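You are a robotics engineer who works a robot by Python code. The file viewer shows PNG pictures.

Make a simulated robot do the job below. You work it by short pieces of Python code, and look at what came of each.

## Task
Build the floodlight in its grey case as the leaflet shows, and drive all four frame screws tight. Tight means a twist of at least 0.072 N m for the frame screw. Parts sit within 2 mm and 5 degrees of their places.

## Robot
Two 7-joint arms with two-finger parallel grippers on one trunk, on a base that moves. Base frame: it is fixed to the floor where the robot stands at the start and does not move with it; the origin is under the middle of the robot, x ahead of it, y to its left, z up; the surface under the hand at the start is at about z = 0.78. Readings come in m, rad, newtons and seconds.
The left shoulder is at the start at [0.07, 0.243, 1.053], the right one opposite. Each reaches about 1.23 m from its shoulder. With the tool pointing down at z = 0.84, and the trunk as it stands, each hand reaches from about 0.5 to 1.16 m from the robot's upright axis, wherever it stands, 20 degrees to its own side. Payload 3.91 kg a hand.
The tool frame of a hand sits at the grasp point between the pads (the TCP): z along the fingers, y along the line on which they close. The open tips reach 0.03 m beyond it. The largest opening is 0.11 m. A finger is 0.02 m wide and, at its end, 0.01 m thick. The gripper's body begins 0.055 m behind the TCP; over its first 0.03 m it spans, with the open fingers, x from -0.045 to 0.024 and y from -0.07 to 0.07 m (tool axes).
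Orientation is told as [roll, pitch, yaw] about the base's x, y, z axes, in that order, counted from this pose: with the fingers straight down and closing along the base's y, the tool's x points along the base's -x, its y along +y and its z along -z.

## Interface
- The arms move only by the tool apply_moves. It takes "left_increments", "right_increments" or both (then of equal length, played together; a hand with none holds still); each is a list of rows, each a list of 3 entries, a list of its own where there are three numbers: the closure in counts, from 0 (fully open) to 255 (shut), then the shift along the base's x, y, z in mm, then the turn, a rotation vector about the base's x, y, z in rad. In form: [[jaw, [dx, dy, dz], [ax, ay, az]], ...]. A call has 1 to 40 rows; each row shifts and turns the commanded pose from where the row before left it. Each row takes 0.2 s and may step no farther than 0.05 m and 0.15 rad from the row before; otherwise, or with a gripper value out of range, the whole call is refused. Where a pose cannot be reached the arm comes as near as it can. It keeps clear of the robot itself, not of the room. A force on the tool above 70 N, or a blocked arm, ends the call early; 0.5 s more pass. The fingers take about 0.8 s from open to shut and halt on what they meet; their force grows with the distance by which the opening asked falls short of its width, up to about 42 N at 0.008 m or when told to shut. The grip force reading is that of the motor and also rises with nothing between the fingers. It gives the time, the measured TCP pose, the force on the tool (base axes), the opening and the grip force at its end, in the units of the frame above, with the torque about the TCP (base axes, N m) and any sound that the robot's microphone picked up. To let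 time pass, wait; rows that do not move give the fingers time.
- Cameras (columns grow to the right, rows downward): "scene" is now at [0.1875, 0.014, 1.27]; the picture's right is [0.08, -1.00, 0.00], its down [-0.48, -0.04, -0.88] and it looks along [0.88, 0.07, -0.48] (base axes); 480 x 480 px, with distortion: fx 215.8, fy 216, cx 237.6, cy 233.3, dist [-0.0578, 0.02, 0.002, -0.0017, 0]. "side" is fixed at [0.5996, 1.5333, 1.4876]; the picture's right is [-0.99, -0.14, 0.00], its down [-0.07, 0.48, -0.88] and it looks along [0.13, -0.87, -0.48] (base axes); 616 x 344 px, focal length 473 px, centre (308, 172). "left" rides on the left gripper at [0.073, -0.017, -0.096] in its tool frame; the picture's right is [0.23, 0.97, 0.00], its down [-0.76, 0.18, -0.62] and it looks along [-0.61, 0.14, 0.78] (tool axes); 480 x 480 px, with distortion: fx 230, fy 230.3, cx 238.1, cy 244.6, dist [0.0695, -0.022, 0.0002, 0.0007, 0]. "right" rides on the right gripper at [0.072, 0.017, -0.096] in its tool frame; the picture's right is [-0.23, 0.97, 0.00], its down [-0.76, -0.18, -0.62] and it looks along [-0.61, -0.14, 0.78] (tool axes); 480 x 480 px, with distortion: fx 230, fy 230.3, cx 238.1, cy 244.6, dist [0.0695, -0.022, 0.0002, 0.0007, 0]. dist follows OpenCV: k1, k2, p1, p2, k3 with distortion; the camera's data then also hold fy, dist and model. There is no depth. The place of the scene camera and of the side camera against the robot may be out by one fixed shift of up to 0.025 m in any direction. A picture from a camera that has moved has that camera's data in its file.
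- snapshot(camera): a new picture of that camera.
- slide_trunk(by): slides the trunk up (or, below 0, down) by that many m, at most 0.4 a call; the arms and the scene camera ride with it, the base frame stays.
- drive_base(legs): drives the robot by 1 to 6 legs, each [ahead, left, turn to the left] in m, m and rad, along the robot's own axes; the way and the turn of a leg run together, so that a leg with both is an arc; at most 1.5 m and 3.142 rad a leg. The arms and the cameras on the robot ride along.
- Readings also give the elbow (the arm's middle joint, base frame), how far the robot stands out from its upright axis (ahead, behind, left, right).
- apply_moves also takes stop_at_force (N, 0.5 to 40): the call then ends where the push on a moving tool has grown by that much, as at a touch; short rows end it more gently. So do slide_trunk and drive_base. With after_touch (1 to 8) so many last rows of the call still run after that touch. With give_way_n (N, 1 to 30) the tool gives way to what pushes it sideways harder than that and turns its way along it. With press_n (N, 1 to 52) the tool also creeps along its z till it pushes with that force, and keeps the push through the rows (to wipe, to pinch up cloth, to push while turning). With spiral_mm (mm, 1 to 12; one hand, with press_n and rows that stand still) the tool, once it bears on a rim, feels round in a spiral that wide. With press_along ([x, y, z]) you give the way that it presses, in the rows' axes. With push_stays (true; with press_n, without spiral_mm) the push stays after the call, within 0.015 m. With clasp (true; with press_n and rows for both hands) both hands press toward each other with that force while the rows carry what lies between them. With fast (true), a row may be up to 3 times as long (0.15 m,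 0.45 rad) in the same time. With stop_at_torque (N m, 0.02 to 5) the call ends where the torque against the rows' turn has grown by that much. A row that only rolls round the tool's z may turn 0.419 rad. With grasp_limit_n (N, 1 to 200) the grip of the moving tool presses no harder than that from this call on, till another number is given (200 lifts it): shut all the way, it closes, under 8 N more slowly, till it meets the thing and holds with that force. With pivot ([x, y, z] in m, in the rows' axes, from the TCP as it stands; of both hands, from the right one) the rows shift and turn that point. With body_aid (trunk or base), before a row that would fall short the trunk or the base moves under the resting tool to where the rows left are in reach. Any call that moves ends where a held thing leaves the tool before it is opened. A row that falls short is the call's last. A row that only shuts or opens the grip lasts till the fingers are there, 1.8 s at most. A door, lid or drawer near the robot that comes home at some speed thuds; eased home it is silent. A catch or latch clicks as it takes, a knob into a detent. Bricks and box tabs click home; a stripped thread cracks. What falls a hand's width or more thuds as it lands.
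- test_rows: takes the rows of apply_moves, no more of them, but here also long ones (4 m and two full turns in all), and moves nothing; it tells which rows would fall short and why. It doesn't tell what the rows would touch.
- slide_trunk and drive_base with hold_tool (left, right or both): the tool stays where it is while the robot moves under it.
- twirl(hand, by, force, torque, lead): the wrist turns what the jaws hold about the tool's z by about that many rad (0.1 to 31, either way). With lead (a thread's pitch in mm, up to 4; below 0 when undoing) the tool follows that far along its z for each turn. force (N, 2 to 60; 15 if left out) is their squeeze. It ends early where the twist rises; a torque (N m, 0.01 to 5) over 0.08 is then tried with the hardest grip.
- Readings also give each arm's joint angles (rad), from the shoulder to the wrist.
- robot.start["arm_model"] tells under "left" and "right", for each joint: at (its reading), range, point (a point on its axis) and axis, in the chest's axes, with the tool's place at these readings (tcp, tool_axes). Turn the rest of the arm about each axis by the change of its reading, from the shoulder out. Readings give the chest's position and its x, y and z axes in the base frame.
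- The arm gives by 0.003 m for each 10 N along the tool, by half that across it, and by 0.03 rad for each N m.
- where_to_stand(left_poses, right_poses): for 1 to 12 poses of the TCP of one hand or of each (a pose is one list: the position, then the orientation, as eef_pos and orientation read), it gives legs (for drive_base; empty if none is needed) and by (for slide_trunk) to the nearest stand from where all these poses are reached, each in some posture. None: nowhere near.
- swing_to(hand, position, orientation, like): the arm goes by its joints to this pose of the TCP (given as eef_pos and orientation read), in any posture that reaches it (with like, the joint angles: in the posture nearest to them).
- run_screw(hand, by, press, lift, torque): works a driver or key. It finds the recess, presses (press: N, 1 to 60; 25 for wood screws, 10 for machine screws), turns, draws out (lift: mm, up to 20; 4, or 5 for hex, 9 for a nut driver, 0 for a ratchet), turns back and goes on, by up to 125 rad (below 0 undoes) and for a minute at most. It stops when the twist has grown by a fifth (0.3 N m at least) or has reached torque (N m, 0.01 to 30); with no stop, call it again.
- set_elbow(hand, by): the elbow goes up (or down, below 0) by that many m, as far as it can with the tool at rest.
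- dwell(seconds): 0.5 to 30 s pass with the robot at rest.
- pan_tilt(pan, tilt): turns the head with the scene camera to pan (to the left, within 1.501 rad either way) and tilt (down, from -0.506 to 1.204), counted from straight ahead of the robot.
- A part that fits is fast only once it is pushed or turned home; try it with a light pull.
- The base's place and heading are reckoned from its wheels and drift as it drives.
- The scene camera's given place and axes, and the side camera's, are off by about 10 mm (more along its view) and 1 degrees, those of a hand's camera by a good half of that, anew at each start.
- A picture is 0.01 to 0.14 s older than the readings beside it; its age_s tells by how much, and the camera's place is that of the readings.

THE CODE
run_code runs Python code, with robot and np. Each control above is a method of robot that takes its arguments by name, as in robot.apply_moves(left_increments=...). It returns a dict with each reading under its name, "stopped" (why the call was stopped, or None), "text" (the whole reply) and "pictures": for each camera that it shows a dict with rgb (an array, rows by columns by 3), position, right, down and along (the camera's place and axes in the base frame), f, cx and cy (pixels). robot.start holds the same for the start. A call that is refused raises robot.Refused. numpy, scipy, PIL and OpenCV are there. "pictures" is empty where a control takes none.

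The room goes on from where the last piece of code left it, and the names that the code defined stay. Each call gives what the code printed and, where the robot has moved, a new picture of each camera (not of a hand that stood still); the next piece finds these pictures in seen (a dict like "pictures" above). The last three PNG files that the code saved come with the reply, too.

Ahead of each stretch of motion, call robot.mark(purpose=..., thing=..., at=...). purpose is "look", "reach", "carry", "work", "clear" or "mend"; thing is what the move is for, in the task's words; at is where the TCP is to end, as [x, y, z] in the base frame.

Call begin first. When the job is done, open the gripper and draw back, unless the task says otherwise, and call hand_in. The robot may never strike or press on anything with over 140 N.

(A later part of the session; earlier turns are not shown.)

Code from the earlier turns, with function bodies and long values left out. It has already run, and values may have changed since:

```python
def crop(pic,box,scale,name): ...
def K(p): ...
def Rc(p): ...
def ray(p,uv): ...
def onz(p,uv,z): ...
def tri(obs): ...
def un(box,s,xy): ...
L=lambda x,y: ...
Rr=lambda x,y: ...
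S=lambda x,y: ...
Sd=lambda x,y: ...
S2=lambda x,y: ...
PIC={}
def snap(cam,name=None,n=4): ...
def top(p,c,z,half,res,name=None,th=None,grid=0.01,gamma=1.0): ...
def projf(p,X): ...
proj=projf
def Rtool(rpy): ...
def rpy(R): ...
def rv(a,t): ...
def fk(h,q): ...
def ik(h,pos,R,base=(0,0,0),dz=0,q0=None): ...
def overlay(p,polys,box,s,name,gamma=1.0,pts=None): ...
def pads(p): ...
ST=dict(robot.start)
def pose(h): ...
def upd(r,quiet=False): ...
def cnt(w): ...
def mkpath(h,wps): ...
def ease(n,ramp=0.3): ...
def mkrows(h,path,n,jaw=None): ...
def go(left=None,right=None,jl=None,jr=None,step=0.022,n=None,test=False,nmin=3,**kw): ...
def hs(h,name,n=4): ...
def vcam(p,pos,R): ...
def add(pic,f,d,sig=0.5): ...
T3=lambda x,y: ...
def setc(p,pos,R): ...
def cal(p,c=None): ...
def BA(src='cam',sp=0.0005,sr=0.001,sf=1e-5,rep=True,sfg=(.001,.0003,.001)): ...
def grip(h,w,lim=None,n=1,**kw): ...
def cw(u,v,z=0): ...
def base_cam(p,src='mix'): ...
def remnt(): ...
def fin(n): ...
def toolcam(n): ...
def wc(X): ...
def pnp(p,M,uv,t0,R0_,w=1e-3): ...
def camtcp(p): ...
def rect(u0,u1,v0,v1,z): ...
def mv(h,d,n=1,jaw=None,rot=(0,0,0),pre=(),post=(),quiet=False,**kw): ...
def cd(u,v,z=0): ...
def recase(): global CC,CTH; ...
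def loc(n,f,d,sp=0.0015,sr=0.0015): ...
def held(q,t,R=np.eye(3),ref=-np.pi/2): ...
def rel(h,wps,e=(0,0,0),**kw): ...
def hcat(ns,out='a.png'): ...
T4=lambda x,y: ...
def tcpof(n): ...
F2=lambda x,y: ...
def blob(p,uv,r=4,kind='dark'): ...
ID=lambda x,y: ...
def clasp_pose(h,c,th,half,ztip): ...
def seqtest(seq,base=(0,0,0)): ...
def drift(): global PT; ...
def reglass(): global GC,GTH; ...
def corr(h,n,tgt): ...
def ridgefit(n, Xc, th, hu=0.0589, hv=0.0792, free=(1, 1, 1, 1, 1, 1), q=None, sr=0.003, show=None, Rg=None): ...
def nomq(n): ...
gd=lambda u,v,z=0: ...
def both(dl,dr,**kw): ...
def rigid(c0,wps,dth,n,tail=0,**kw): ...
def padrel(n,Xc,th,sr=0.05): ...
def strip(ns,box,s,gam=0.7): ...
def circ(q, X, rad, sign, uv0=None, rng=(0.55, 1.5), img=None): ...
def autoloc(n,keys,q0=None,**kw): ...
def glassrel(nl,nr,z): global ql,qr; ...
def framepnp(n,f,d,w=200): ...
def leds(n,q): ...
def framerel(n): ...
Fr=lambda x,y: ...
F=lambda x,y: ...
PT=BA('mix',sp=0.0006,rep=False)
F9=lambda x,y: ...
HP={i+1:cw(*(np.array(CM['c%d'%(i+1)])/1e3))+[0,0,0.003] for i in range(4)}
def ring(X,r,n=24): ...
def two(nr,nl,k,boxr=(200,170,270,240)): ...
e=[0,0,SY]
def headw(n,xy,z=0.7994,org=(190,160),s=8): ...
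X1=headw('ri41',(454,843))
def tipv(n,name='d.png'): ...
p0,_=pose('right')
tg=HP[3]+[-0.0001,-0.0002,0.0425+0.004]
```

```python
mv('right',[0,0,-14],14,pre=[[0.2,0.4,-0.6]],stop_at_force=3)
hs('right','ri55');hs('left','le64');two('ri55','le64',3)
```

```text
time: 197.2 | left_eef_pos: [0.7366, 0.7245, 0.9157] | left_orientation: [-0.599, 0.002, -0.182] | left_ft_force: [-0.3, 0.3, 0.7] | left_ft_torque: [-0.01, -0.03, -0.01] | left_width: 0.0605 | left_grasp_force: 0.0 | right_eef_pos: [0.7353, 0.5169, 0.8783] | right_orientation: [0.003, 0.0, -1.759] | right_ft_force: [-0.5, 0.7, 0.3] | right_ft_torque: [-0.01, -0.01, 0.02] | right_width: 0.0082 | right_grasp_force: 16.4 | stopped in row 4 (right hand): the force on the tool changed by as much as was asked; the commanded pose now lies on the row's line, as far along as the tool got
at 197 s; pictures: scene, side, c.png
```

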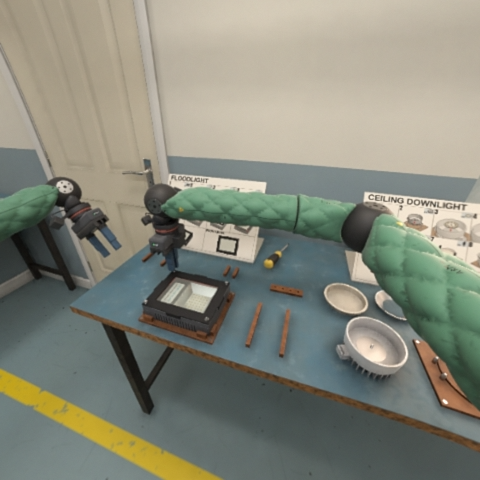

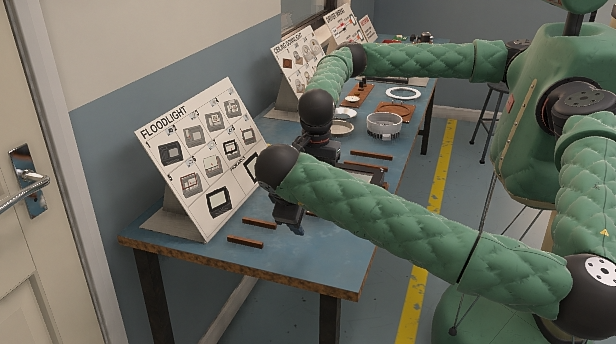

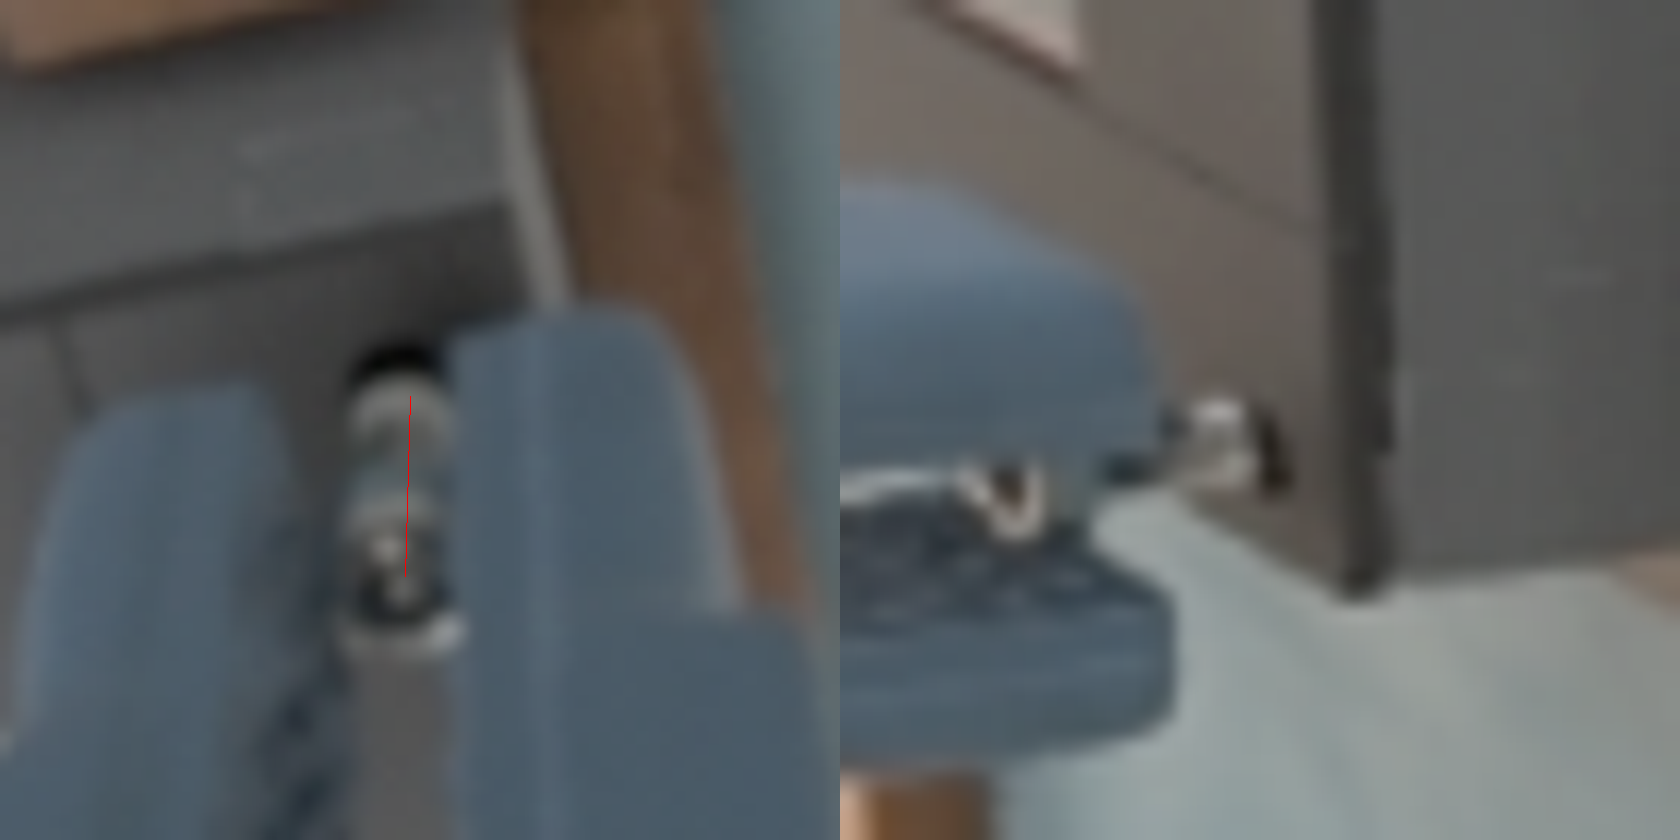

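```python
mv('right',[0,0,-14],14,pre=[[0.1,0.9,0.6],[0,0,-0.3]],stop_at_force=3)
hs('right','ri56');hs('left','le65');two('ri56','le65',3)
```

```text
time: 200.6 | left_eef_pos: [0.7365, 0.7246, 0.9158] | left_orientation: [-0.599, 0.002, -0.182] | left_ft_force: [-0.2, 0.4, -0.1] | left_ft_torque: [0.0, -0.01, 0.03] | left_width: 0.0605 | left_grasp_force: 0.0 | right_eef_pos: [0.7343, 0.518, 0.8672] | right_orientation: [0.001, 0.0, -1.759] | right_ft_force: [-1.1, 1.2, 0.8] | right_ft_torque: [0.0, 0.0, -0.01] | right_width: 0.0082 | right_grasp_force: 16.3 | stopped in row 15 (right hand): the force on the tool changed by as much as was asked; the commanded pose now lies on the row's line, as far along as the tool got
at 201 s; pictures: scene, right, side, c.png
```

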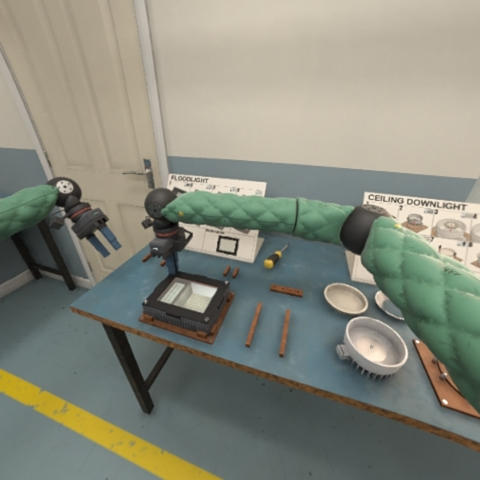

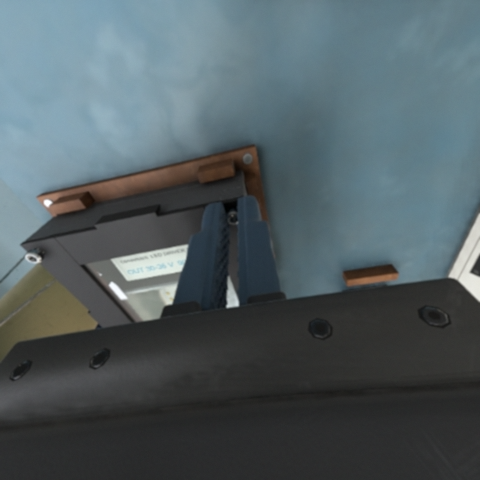

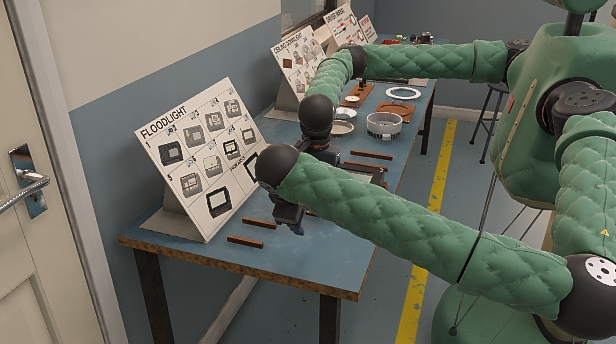

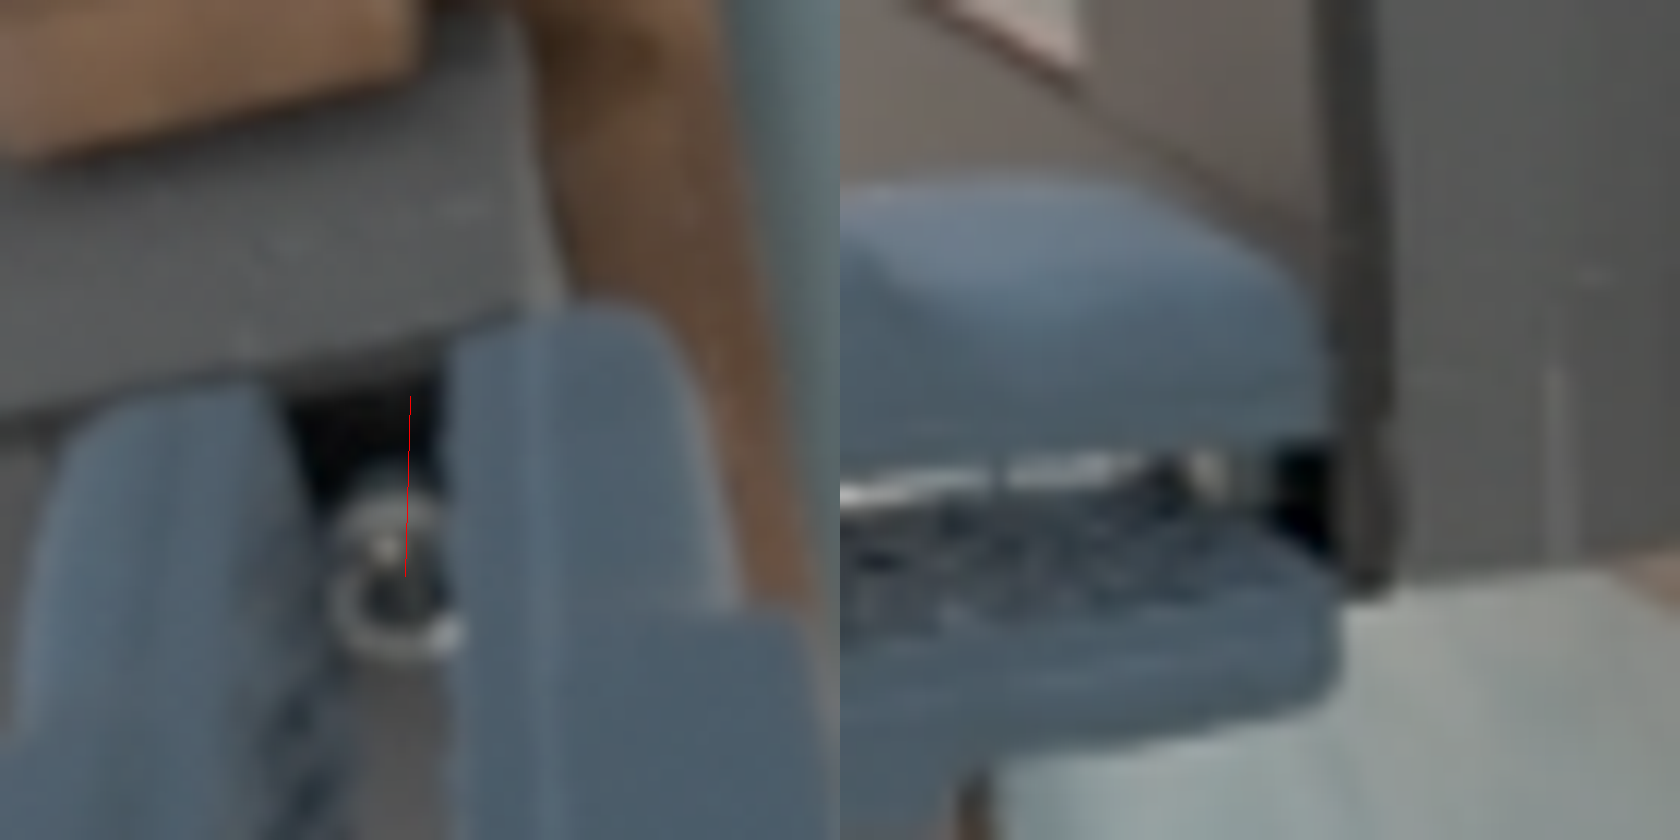

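```python
butt=np.array([0.85,0.23,0.797]);tipw=PT['tip']
res=[]
for n in PIC:
    if n[:2] not in('le','ri'): continue
    try: q=fin(n)
    except Exception as ex: continue
    X=np.array([butt,(butt+tipw)/2,tipw]);d=(X-q['position'])@np.array(q['along'])
    if (d<0.03).any(): continue
    uv=proj(q,X)
    if (uv[:,0]>0).all() and (uv[:,0]<480).all() and (uv[:,1]>0).all() and (uv[:,1]<330).all(): res.append((n,uv.round(0).tolist(),round(float(np.linalg.norm(uv[0]-uv[2])))))
for r_ in res: print(r_)
```

```text
('le0', [[71.0, 216.0], [57.0, 245.0], [46.0, 270.0]], 60)
('ri0', [[398.0, 171.0], [355.0, 228.0], [326.0, 268.0]], 121)
('le2', [[237.0, 155.0], [251.0, 217.0], [259.0, 257.0]], 105)
('le41', [[64.0, 274.0], [64.0, 305.0], [64.0, 327.0]], 53)
('le47', [[54.0, 275.0], [56.0, 306.0], [57.0, 328.0]], 53)
('le55', [[62.0, 181.0], [67.0, 215.0], [71.0, 241.0]], 60)
('le56', [[62.0, 181.0], [67.0, 215.0], [71.0, 241.0]], 60)
('le57', [[62.0, 181.0], [67.0, 215.0], [71.0, 241.0]], 60)
('le58', [[62.0, 181.0], [67.0, 215.0], [71.0, 241.0]], 60)
('le59', [[62.0, 181.0], [67.0, 215.0], [71.0, 241.0]], 60)
('le60', [[62.0, 181.0], [68.0, 215.0], [71.0, 241.0]], 60)
('le61', [[62.0, 181.0], [67.0, 215.0], [71.0, 241.0]], 60)
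('le62', [[62.0, 181.0], [67.0, 215.0], [71.0, 241.0]], 60)
('le63', [[62.0, 181.0], [67.0, 215.0], [71.0, 241.0]], 60)
('le64', [[62.0, 181.0], [67.0, 215.0], [71.0, 241.0]], 60)
('le65', [[62.0, 181.0], [67.0, 215.0], [71.0, 241.0]], 60)
at 201 s; pictures: none, as the robot has not moved
```

```python
c=(butt+tipw)/2
for i,n in enumerate(['le2','ri0','le65','ri41']):
    top(fin(n),c,0.797,(0.13,0.06),0.0003,f't{i}.png',th=np.radians(-27))
hcat([f't{i}.png' for i in range(4)],'c.png')
crop(PIC['le2'],(170,130,330,280),6,'a.png');crop(PIC['ri0'],(290,140,440,290),6,'b.png');hcat(['a.png','b.png'],'d.png')
print(c)
```

```text
[0.9446 0.182  0.791 ]
at 201 s; pictures: c.png, d.png
```

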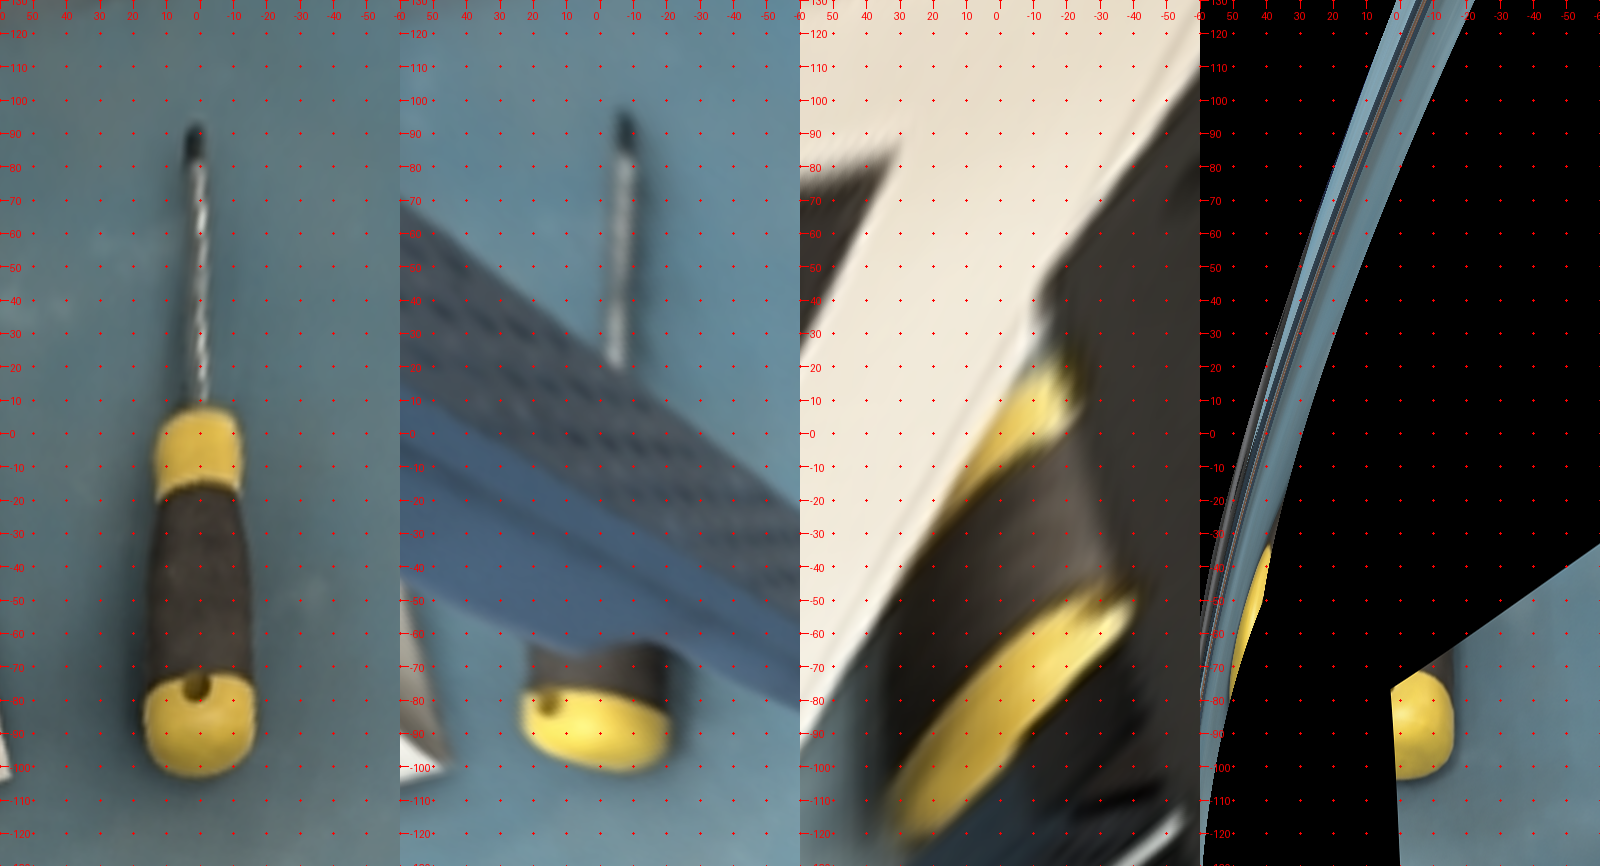

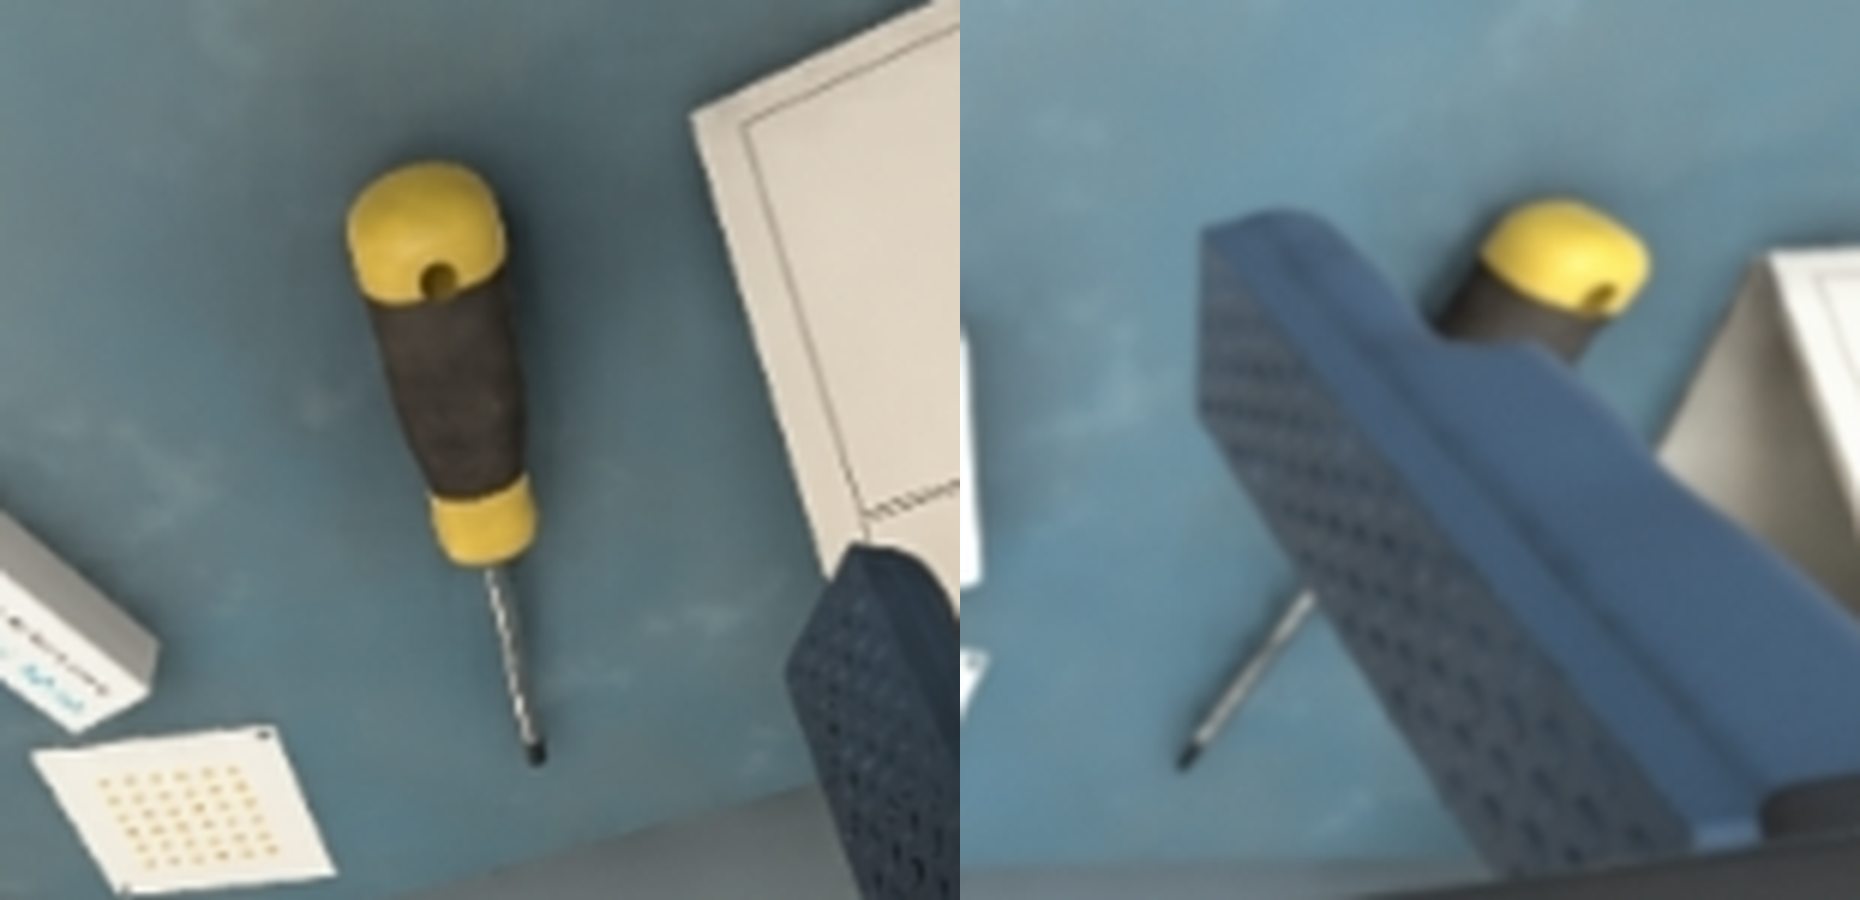

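```python
B=tuple(ST['robot x, y, heading'])
AX=np.array([np.cos(np.radians(-27)),np.sin(np.radians(-27)),0]);SDC=np.array([0.9446,0.182,0])
def Rh(az):
    z=np.array([np.cos(az),np.sin(az),0]);x=np.array([0,0,1.]);return np.c_[x,np.cross(z,x),z]
for dz in [0,0.12]:
    print('dz',dz)
    qr=np.array(ST['right_joint angles']);ql_=np.array(ST['left_joint angles'])
    pk=SDC-0.009*AX+[0,0,0.815]
    qr,er,m,el=ik('right',pk,Rtool([0,0,-0.471]),B,dz,qr);print('pick',qr.round(2),round(er,4),m.min().round(2),el.round(2))
    for az in [60,75,90]:
        for P in [(0.72,0.30,0.98),(0.70,0.16,0.93)]:
            q2,er,m,el=ik('right',P,Rh(np.radians(az)),B,dz,qr);print(az,P,q2.round(2),round(er,4),m.min().round(2),el.round(2))
    for yaw in [0,-0.8,-1.57]:
        for k in [4,2,1,3]:
            q2,er,m,el=ik('left',HP[k]+[0,0,0.2],Rtool([0,0,yaw]),B,dz,ql_);print('L',yaw,k,q2.round(2),round(er,4),m.min().round(2),el.round(2))
```

```text
dz 0
pick [ 1.64  0.49 -1.76  1.48 -1.5   1.42 -1.64] 0.0 0.59 [[ 0.14  0.07  1.05]
 [ 0.15 -0.02  1.05]
 [ 0.29 -0.09  1.06]
 [ 0.65 -0.22  1.08]
 [ 0.76 -0.1   1.06]
 [ 0.94  0.19  1.01]
 [ 0.94  0.19  0.95]]
60 (0.72, 0.3, 0.98) [ 1.41  0.8  -1.56  2.27 -0.16 -0.47 -1.56] 0.0 0.25 [[ 0.14  0.07  1.05]
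 [ 0.15 -0.02  1.05]
 [ 0.26 -0.13  1.03]
 [ 0.56 -0.36  0.99]
 [ 0.61 -0.2   0.98]
 [ 0.63  0.14  0.98]
 [ 0.65  0.18  0.98]]
60 (0.7, 0.16, 0.93) [ 1.24  1.1  -1.49  2.34 -0.47 -0.25 -1.35] 0.0 0.17 [[ 0.14  0.07  1.05]
 [ 0.15 -0.02  1.05]
 [ 0.22 -0.16  1.03]
 [ 0.43 -0.47  0.97]
 [ 0.51 -0.33  0.95]
 [ 0.61 -0.    0.93]
 [ 0.63  0.04  0.93]]
75 (0.72, 0.3, 0.98) [ 0.72  0.56 -0.72  2.18 -1.88  0.6  -0.15] 0.0 0.33 [[ 0.14  0.07  1.05]
 [ 0.15 -0.02  1.05]
 [ 0.24 -0.1   0.95]
 [ 0.49 -0.27  0.72]
 [ 0.57 -0.15  0.79]
 [ 0.67  0.12  0.98]
 [ 0.69  0.17  0.98]]
75 (0.7, 0.16, 0.93) [ 0.97  1.07 -1.15  2.24 -0.76  0.17 -1.09] 0.0 0.27 [[ 0.14  0.07  1.05]
 [ 0.15 -0.02  1.05]
 [ 0.22 -0.16  1.01]
 [ 0.42 -0.46  0.9 ]
 [ 0.51 -0.33  0.9 ]
 [ 0.65 -0.02  0.93]
 [ 0.67  0.03  0.93]]
90 (0.72, 0.3, 0.98) [ 1.14  0.77 -1.2   2.07 -0.82  0.35 -0.96] 0.0 0.44 [[ 0.14  0.07  1.05]
 [ 0.15 -0.02  1.05]
 [ 0.26 -0.13  1.  ]
 [ 0.54 -0.35  0.89]
 [ 0.62 -0.21  0.91]
 [ 0.72  0.11  0.98]
 [ 0.72  0.17  0.98]]
90 (0.7, 0.16, 0.93) [ 0.93  1.02 -1.07  2.13 -0.52  0.51 -1.32] 0.0 0.38 [[ 0.14  0.07  1.05]
 [ 0.15 -0.02  1.05]
 [ 0.22 -0.15  1.  ]
 [ 0.43 -0.45  0.88]
 [ 0.54 -0.33  0.89]
 [ 0.7  -0.03  0.93]
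 [ 0.7   0.02  0.93]]
L 0 4 [ 2.05  0.69 -1.79  2.01  1.94 -1.5   1.22] 0.0 0.5 [[0.12 0.38 1.05]
 [0.12 0.46 1.05]
 [0.22 0.57 1.11]
 [0.5  0.8  1.25]
 [0.58 0.66 1.25]
 [0.7  0.35 1.22]
 [0.7  0.35 1.17]]
L 0 2 [ 2.15  1.14 -1.84  2.24  1.91 -1.62  1.03] 0.0 0.27 [[0.12 0.38 1.05]
 [0.12 0.46 1.05]
 [0.17 0.61 1.09]
 [0.32 0.95 1.19]
 [0.43 0.83 1.21]
 [0.6  0.54 1.22]
 [0.6  0.54 1.17]]
L 0 1 [ 2.1   0.83 -1.75  2.3   1.98 -1.5   1.38] 0.0 0.21 [[0.12 0.38 1.05]
 [0.12 0.46 1.05]
 [0.21 0.59 1.11]
 [0.44 0.85 1.25]
 [0.51 0.7  1.25]
 [0.57 0.37 1.22]
 [0.57 0.37 1.17]]
L 0 3 [ 2.07  0.94 -1.85  1.96  1.88 -1.58  0.93] 0.0 0.43 [[0.12 0.38 1.05]
 [0.12 0.46 1.05]
 [0.2  0.6  1.1 ]
 [0.41 0.9  1.21]
 [0.53 0.79 1.22]
 [0.73 0.52 1.22]
 [0.73 0.52 1.17]]
L -0.8 4 [ 2.04  0.69 -1.79  2.01  1.94 -1.5   0.42] 0.0 0.5 [[0.12 0.38 1.05]
 [0.12 0.46 1.05]
 [0.22 0.57 1.11]
 [0.5  0.8  1.25]
 [0.58 0.66 1.25]
 [0.7  0.35 1.22]
 [0.7  0.35 1.17]]
L -0.8 2 [ 2.14  1.14 -1.84  2.24  1.91 -1.63  0.23] 0.0 0.27 [[0.12 0.38 1.05]
 [0.12 0.46 1.05]
 [0.17 0.61 1.09]
 [0.32 0.95 1.19]
 [0.43 0.83 1.21]
 [0.6  0.54 1.22]
 [0.6  0.54 1.17]]
L -0.8 1 [ 2.1   0.83 -1.75  2.3   1.98 -1.5   0.58] 0.0 0.21 [[0.12 0.38 1.05]
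 [0.12 0.46 1.05]
 [0.21 0.59 1.11]
 [0.44 0.85 1.25]
 [0.51 0.7  1.25]
 [0.57 0.37 1.22]
 [0.57 0.37 1.17]]
L -0.8 3 [ 2.07  0.94 -1.85  1.96  1.88 -1.58  0.13] 0.0 0.43 [[0.12 0.38 1.05]
 [0.12 0.46 1.05]
 [0.2  0.6  1.1 ]
 [0.41 0.9  1.21]
 [0.53 0.79 1.22]
 [0.73 0.52 1.22]
 [0.73 0.52 1.17]]
L -1.57 4 [ 2.04  0.69 -1.79  2.01  1.93 -1.5  -0.35] 0.0 0.5 [[0.12 0.38 1.05]
 [0.12 0.46 1.05]
 [0.22 0.57 1.11]
 [0.5  0.8  1.24]
 [0.58 0.66 1.25]
 [0.7  0.35 1.22]
 [0.7  0.35 1.17]]
L -1.57 2 [ 2.14  1.14 -1.84  2.24  1.91 -1.63 -0.54] 0.0 0.27 [[0.12 0.38 1.05]
 [0.12 0.46 1.05]
 [0.17 0.61 1.09]
 [0.32 0.95 1.18]
 [0.43 0.83 1.21]
 [0.6  0.54 1.22]
 [0.6  0.54 1.17]]
L -1.57 1 [ 2.1   0.83 -1.75  2.3   1.98 -1.5  -0.19] 0.0 0.21 [[0.12 0.38 1.05]
 [0.12 0.46 1.05]
 [0.21 0.59 1.11]
 [0.44 0.85 1.25]
 [0.51 0.7  1.25]
 [0.57 0.37 1.22]
 [0.57 0.37 1.17]]
L -1.57 3 [ 2.07  0.94 -1.85  1.96  1.88 -1.58 -0.64] 0.0 0.43 [[0.12 0.38 1.05]
 [0.12 0.46 1.05]
 [0.2  0.6  1.1 ]
 [0.41 0.9  1.21]
 [0.53 0.79 1.22]
 [0.73 0.52 1.22]
 [0.73 0.52 1.17]]
dz 0.12
pick [ 1.46  0.48 -1.72  1.43 -1.64  1.36 -1.65] 0.0 0.65 [[ 0.14  0.07  1.17]
 [ 0.15 -0.02  1.17]
 [ 0.29 -0.09  1.16]
 [ 0.65 -0.21  1.11]
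 [ 0.76 -0.1   1.08]
 [ 0.94  0.19  1.01]
 [ 0.94  0.19  0.95]]
60 (0.72, 0.3, 0.98) [ 1.14  0.79 -1.51  2.2  -0.44 -0.41 -1.52] 0.0 0.32 [[ 0.14  0.07  1.17]
 [ 0.15 -0.02  1.17]
 [ 0.26 -0.13  1.12]
 [ 0.54 -0.36  1.  ]
 [ 0.59 -0.2   0.99]
 [ 0.63  0.14  0.98]
 [ 0.65  0.18  0.98]]
60 (0.7, 0.16, 0.93) [ 0.87  1.05 -1.32  2.24 -0.91 -0.19 -1.14] 0.0 0.27 [[ 0.14  0.07  1.17]
 [ 0.15 -0.02  1.17]
 [ 0.21 -0.16  1.12]
 [ 0.4  -0.46  0.99]
 [ 0.49 -0.32  0.96]
 [ 0.61 -0.    0.93]
 [ 0.63  0.04  0.93]]
75 (0.72, 0.3, 0.98) [ 0.66  0.65 -0.89  2.12 -1.76  0.37 -0.39] 0.0 0.4 [[ 0.14  0.07  1.17]
 [ 0.15 -0.02  1.17]
 [ 0.23 -0.11  1.07]
 [ 0.45 -0.31  0.83]
 [ 0.54 -0.18  0.87]
 [ 0.67  0.12  0.98]
 [ 0.69  0.17  0.98]]
75 (0.7, 0.16, 0.93) [ 0.58  0.96 -0.91  2.15 -0.85  0.29 -1.25] 0.0 0.36 [[ 0.14  0.07  1.17]
 [ 0.15 -0.02  1.17]
 [ 0.2  -0.15  1.09]
 [ 0.37 -0.44  0.9 ]
 [ 0.48 -0.31  0.9 ]
 [ 0.65 -0.02  0.93]
 [ 0.67  0.03  0.93]]
90 (0.72, 0.3, 0.98) [ 0.85  0.71 -1.08  2.01 -0.91  0.44 -1.11] 0.0 0.5 [[ 0.14  0.07  1.17]
 [ 0.15 -0.02  1.17]
 [ 0.24 -0.12  1.09]
 [ 0.5  -0.33  0.9 ]
 [ 0.59 -0.2   0.92]
 [ 0.72  0.11  0.98]
 [ 0.72  0.17  0.98]]
90 (0.7, 0.16, 0.93) [ 0.63  0.93 -0.91  2.05 -0.65  0.61 -1.41] 0.0 0.47 [[ 0.14  0.07  1.17]
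 [ 0.15 -0.02  1.17]
 [ 0.21 -0.15  1.09]
 [ 0.39 -0.42  0.9 ]
 [ 0.51 -0.31  0.9 ]
 [ 0.7  -0.03  0.93]
 [ 0.7   0.02  0.93]]
L 0 4 [ 1.84  0.71 -1.78  2.07  1.73 -1.45  1.27] 0.0 0.45 [[0.12 0.38 1.17]
 [0.12 0.46 1.17]
 [0.23 0.58 1.2 ]
 [0.52 0.81 1.28]
 [0.6  0.67 1.27]
 [0.7  0.35 1.22]
 [0.7  0.35 1.17]]
L 0 2 [ 1.86  1.17 -1.77  2.3   1.69 -1.54  1.06] 0.0 0.21 [[0.12 0.38 1.17]
 [0.12 0.46 1.17]
 [0.17 0.62 1.19]
 [0.33 0.96 1.23]
 [0.44 0.84 1.23]
 [0.6  0.54 1.22]
 [0.6  0.54 1.17]]
L 0 1 [ 1.87  0.83 -1.77  2.36  1.73 -1.45  1.45] 0.0 0.15 [[0.12 0.38 1.17]
 [0.12 0.46 1.17]
 [0.22 0.59 1.2 ]
 [0.47 0.86 1.28]
 [0.53 0.71 1.27]
 [0.57 0.37 1.22]
 [0.57 0.37 1.17]]
L 0 3 [ 1.83  0.97 -1.79  2.01  1.7  -1.51  0.97] 0.0 0.5 [[0.12 0.38 1.17]
 [0.12 0.46 1.17]
 [0.2  0.6  1.2 ]
 [0.42 0.91 1.25]
 [0.54 0.8  1.25]
 [0.73 0.52 1.22]
 [0.73 0.52 1.17]]
L -0.8 4 [ 1.84  0.71 -1.78  2.07  1.73 -1.45  0.48] 0.0 0.45 [[0.12 0.38 1.17]
 [0.12 0.46 1.17]
 [0.23 0.58 1.2 ]
 [0.52 0.81 1.28]
 [0.6  0.67 1.27]
 [0.7  0.35 1.22]
 [0.7  0.35 1.17]]
L -0.8 2 [ 1.86  1.17 -1.77  2.3   1.69 -1.54  0.26] 0.0 0.21 [[0.12 0.38 1.17]
 [0.12 0.46 1.17]
 [0.17 0.62 1.19]
 [0.33 0.96 1.23]
 [0.44 0.84 1.23]
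 [0.6  0.54 1.22]
 [0.6  0.54 1.17]]
L -0.8 1 [ 1.87  0.83 -1.77  2.37  1.73 -1.45  0.65] 0.0 0.15 [[0.12 0.38 1.17]
 [0.12 0.46 1.17]
 [0.22 0.59 1.2 ]
 [0.47 0.86 1.28]
 [0.53 0.71 1.27]
 [0.57 0.37 1.22]
 [0.57 0.37 1.17]]
L -0.8 3 [ 1.83  0.97 -1.79  2.01  1.7  -1.51  0.17] 0.0 0.5 [[0.12 0.38 1.17]
 [0.12 0.46 1.17]
 [0.2  0.6  1.2 ]
 [0.42 0.91 1.25]
 [0.54 0.8  1.25]
 [0.73 0.52 1.22]
 [0.73 0.52 1.17]]
L -1.57 4 [ 1.84  0.71 -1.78  2.07  1.73 -1.45 -0.29] 0.0 0.45 [[0.12 0.38 1.17]
 [0.12 0.46 1.17]
 [0.23 0.58 1.2 ]
 [0.52 0.81 1.28]
 [0.6  0.67 1.27]
 [0.7  0.35 1.22]
 [0.7  0.35 1.17]]
L -1.57 2 [ 1.86  1.17 -1.77  2.3   1.69 -1.54 -0.51] 0.0 0.21 [[0.12 0.38 1.17]
 [0.12 0.46 1.17]
 [0.17 0.62 1.19]
 [0.33 0.96 1.23]
 [0.44 0.84 1.23]
 [0.6  0.54 1.22]
 [0.6  0.54 1.17]]
L -1.57 1 [ 1.87  0.83 -1.77  2.37  1.73 -1.45 -0.12] 0.0 0.15 [[0.12 0.38 1.17]
 [0.12 0.46 1.17]
 [0.22 0.59 1.2 ]
 [0.47 0.86 1.28]
 [0.53 0.71 1.27]
 [0.57 0.37 1.22]
 [0.57 0.37 1.17]]
L -1.57 3 [ 1.83  0.97 -1.79  2.01  1.7  -1.51 -0.6 ] 0.0 0.5 [[0.12 0.38 1.17]
 [0.12 0.46 1.17]
 [0.2  0.6  1.2 ]
 [0.42 0.91 1.25]
 [0.54 0.8  1.25]
 [0.73 0.52 1.22]
 [0.73 0.52 1.17]]
at 201 s; pictures: none, as the robot has not moved
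```

```python
p0,_=pose('right')
robot.mark(purpose='clear',thing='frame screw 4',at=(p0+[0,0,0.02]).tolist())
grip('right',0.022)
hs('right','ri57')
SV=np.cross([0,0,1],AX)
# tool x along the (slightly drooping) screwdriver, hand leaning to the right
RPK=rv(SV,np.radians(2.5))@rv(AX,np.radians(8))@Rtool([0,0,np.radians(-27)])
print(RPK, 'back of hand', -RPK[:,2]@SV)
GP=SDC-0.009*AX+[0,0,0.794]
robot.mark(purpose='reach',thing='screwdriver',at=(GP-0.023*RPK[:,2]).tolist())
hov=GP-0.028*AX-0.095*RPK[:,2]
W=[(p0+[0,0,0.018],e),(np.array([0.745,0.46,0.905]),[0,0,-1.6]),(np.array([0.80,0.25,0.91]),[0,0,-0.75]),(np.array([0.86,0.20,0.902]),RPK),(hov,RPK)]
print(hov);go(right=W,jr=cnt(0.044),test=True)
assert -RPK[:,2]@SV<0
go(right=W,jr=cnt(0.044))
hs('right','ri58');crop(PIC['ri58'],(0,0,480,320),3,'a.png')
top(nomq('ri58'),SDC,0.796,(0.13,0.09),0.00025,'b.png',th=np.radians(-27))
```

```text
time: 201.4 | left_eef_pos: [0.7366, 0.7244, 0.9159] | left_orientation: [-0.599, 0.002, -0.182] | left_ft_force: [-1.6, 0.6, -0.6] | left_mean force: [-0.15, -0.09, 0.19] | left_ft_torque: [0.0, -0.03, 0.02] | left_width: 0.0605 | left_grasp_force: 0.2 | right_eef_pos: [0.7345, 0.5176, 0.8675] | right_orientation: [0.001, -0.002, -1.759] | right_ft_force: [0.6, 0.1, -0.4] | right_mean force: [-0.33, 0.24, 0.21] | right_ft_torque: [-0.01, 0.04, -0.01] | right_width: 0.0219 | right_grasp_force: 0.0
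[[-0.8902  0.455   0.0247]
 [ 0.4536  0.8796  0.1436]
 [ 0.0436  0.139  -0.9893]] back of hand -0.13917310096006544
[0.9093 0.1852 0.888 ]
20 [(np.float64(32.5), np.float64(0.122))] every row is in reach
time: 205.8 | left_eef_pos: [0.7366, 0.7245, 0.9159] | left_orientation: [-0.599, 0.002, -0.182] | left_ft_force: [-0.2, 0.0, 0.0] | left_ft_torque: [0.0, 0.0, -0.03] | left_width: 0.0605 | left_grasp_force: 0.1 | right_eef_pos: [0.9093, 0.1853, 0.888] | right_orientation: [0.138, 0.044, -0.474] | right_ft_force: [-0.7, -0.4, 0.2] | right_ft_torque: [-0.02, -0.02, -0.02] | right_width: 0.0442 | right_grasp_force: 0.1
at 206 s; pictures: scene, right, side, a.png, b.png
```

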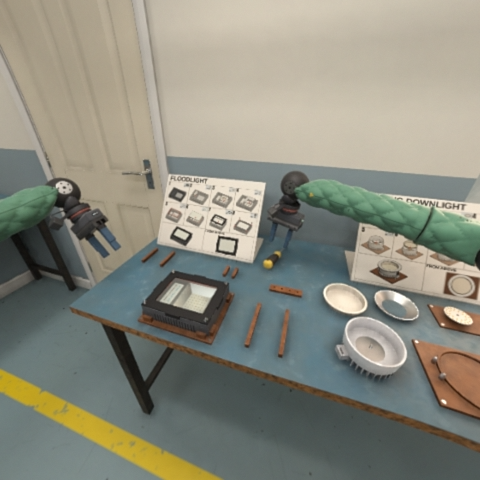

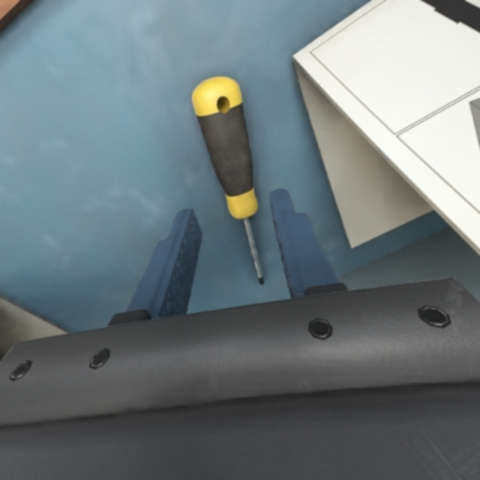

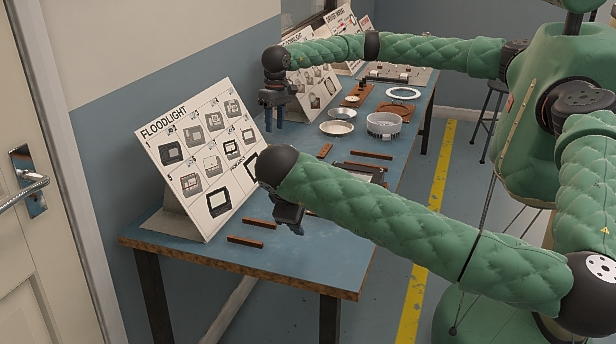

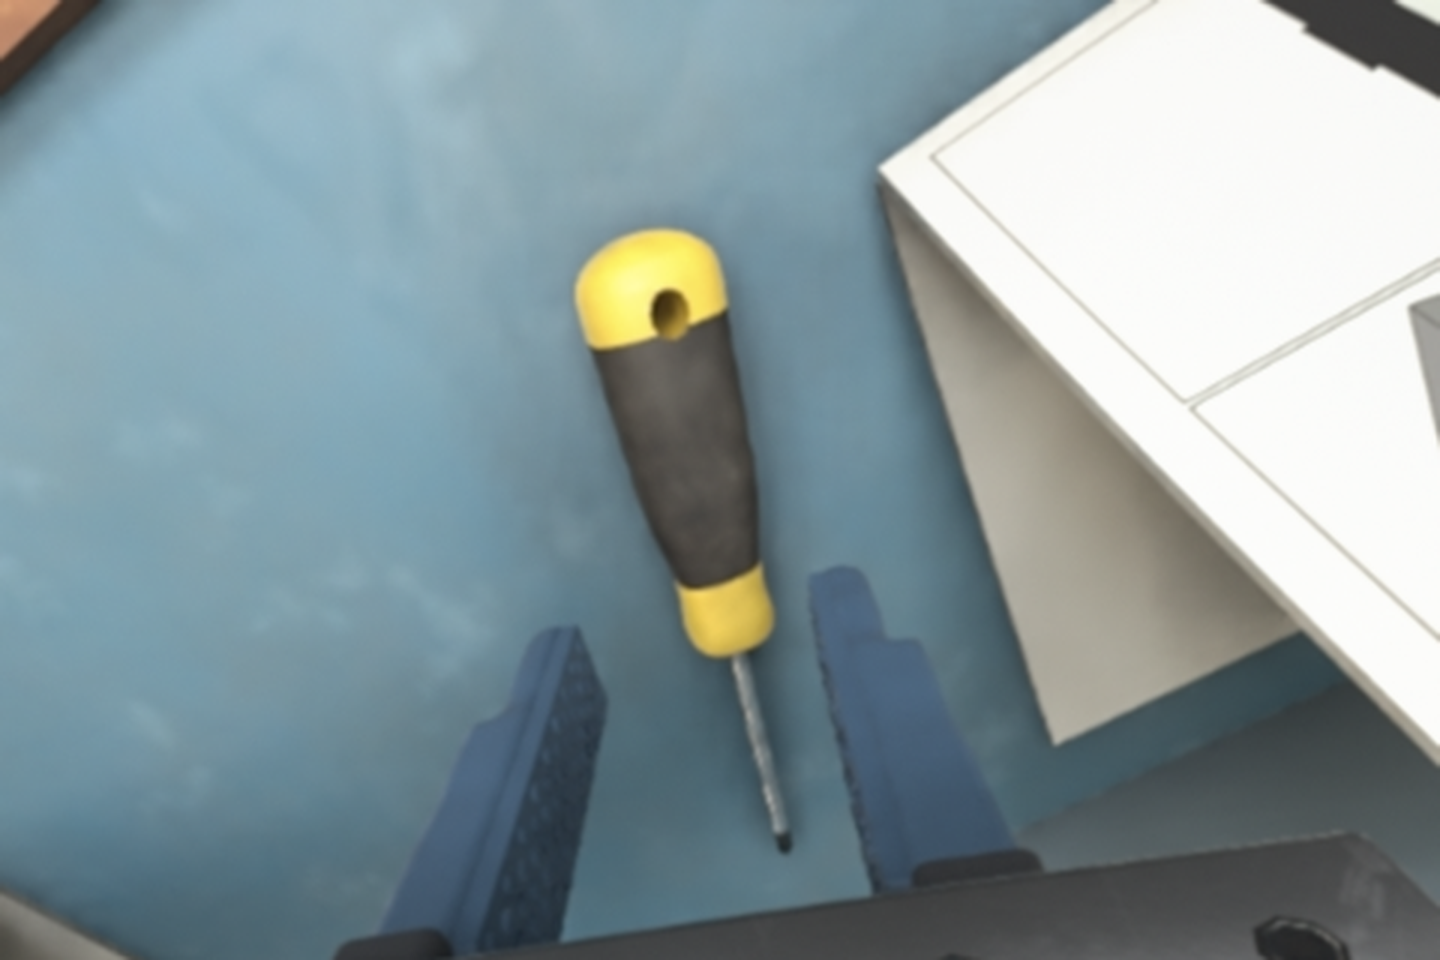

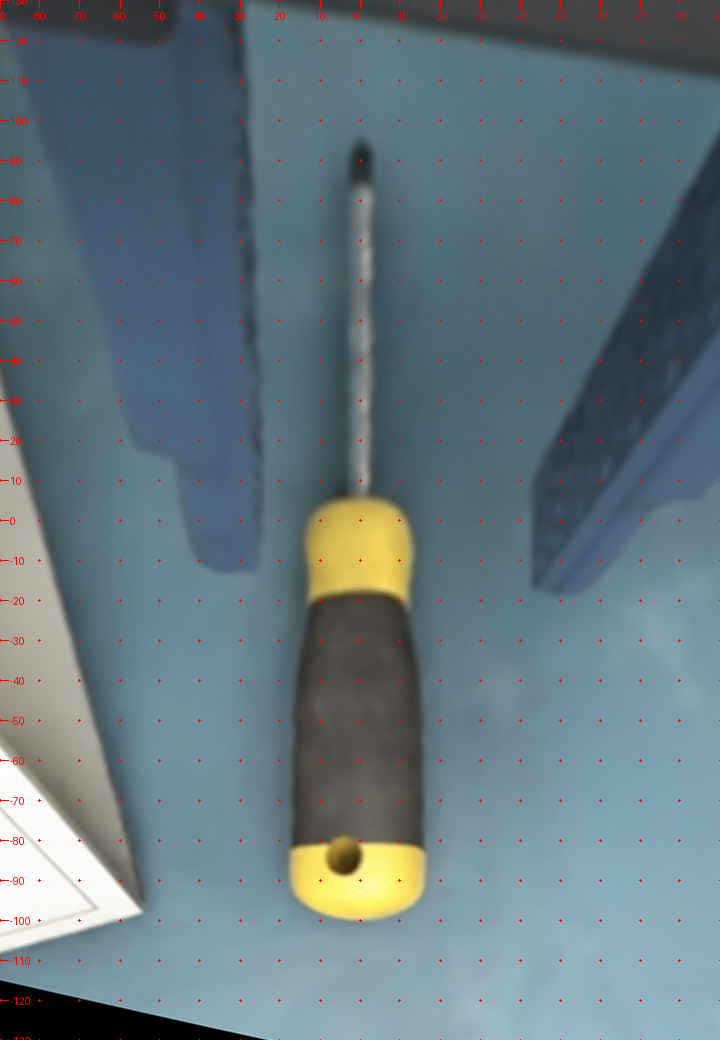

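```python
GP=SDC-0.0115*AX+[0,0,0.795]+0.0003*SV
PK=GP-0.022*RPK[:,2]
go(right=[(PK-0.03*RPK[:,2]-0.004*AX,RPK),(PK,RPK)],jr=cnt(0.040),n=7)
hs('right','ri59');crop(PIC['ri59'],(80,0,400,320),3,'a.png')
print(PK)
if np.linalg.norm(ST['right_ft_force'])<3:
    grip('right',255,lim=200)
    hs('right','ri60');crop(PIC['ri60'],(80,0,400,320),3,'b.png');hcat(['a.png','b.png'],'c.png')
```

```text
time: 207.5 | left_eef_pos: [0.7366, 0.7245, 0.9158] | left_orientation: [-0.599, 0.002, -0.182] | left_ft_force: [-0.6, -0.2, -0.5] | left_ft_torque: [0.02, -0.02, 0.0] | left_width: 0.0605 | left_grasp_force: 0.0 | right_eef_pos: [0.9352, 0.1855, 0.8173] | right_orientation: [0.146, 0.049, -0.473] | right_ft_force: [0.0, -0.2, -0.6] | right_ft_torque: [0.0, 0.04, 0.0] | right_width: 0.041 | right_grasp_force: 0.1
[0.9339 0.1843 0.8168]
time: 208.1 | left_eef_pos: [0.7366, 0.7245, 0.9159] | left_orientation: [-0.599, 0.002, -0.182] | left_ft_force: [-0.9, -0.1, 0.4] | left_mean force: [-0.32, 0.18, -0.1] | left_ft_torque: [-0.02, 0.01, 0.01] | left_width: 0.0605 | left_grasp_force: 0.0 | right_eef_pos: [0.9344, 0.1847, 0.8174] | right_orientation: [0.147, 0.041, -0.474] | right_ft_force: [-0.7, -1.0, 0.4] | right_mean force: [0.12, -0.57, -0.12] | right_ft_torque: [-0.01, 0.01, -0.03] | right_width: 0.0269 | right_grasp_force: 42.4
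at 208 s; pictures: scene, right, side, c.png
```

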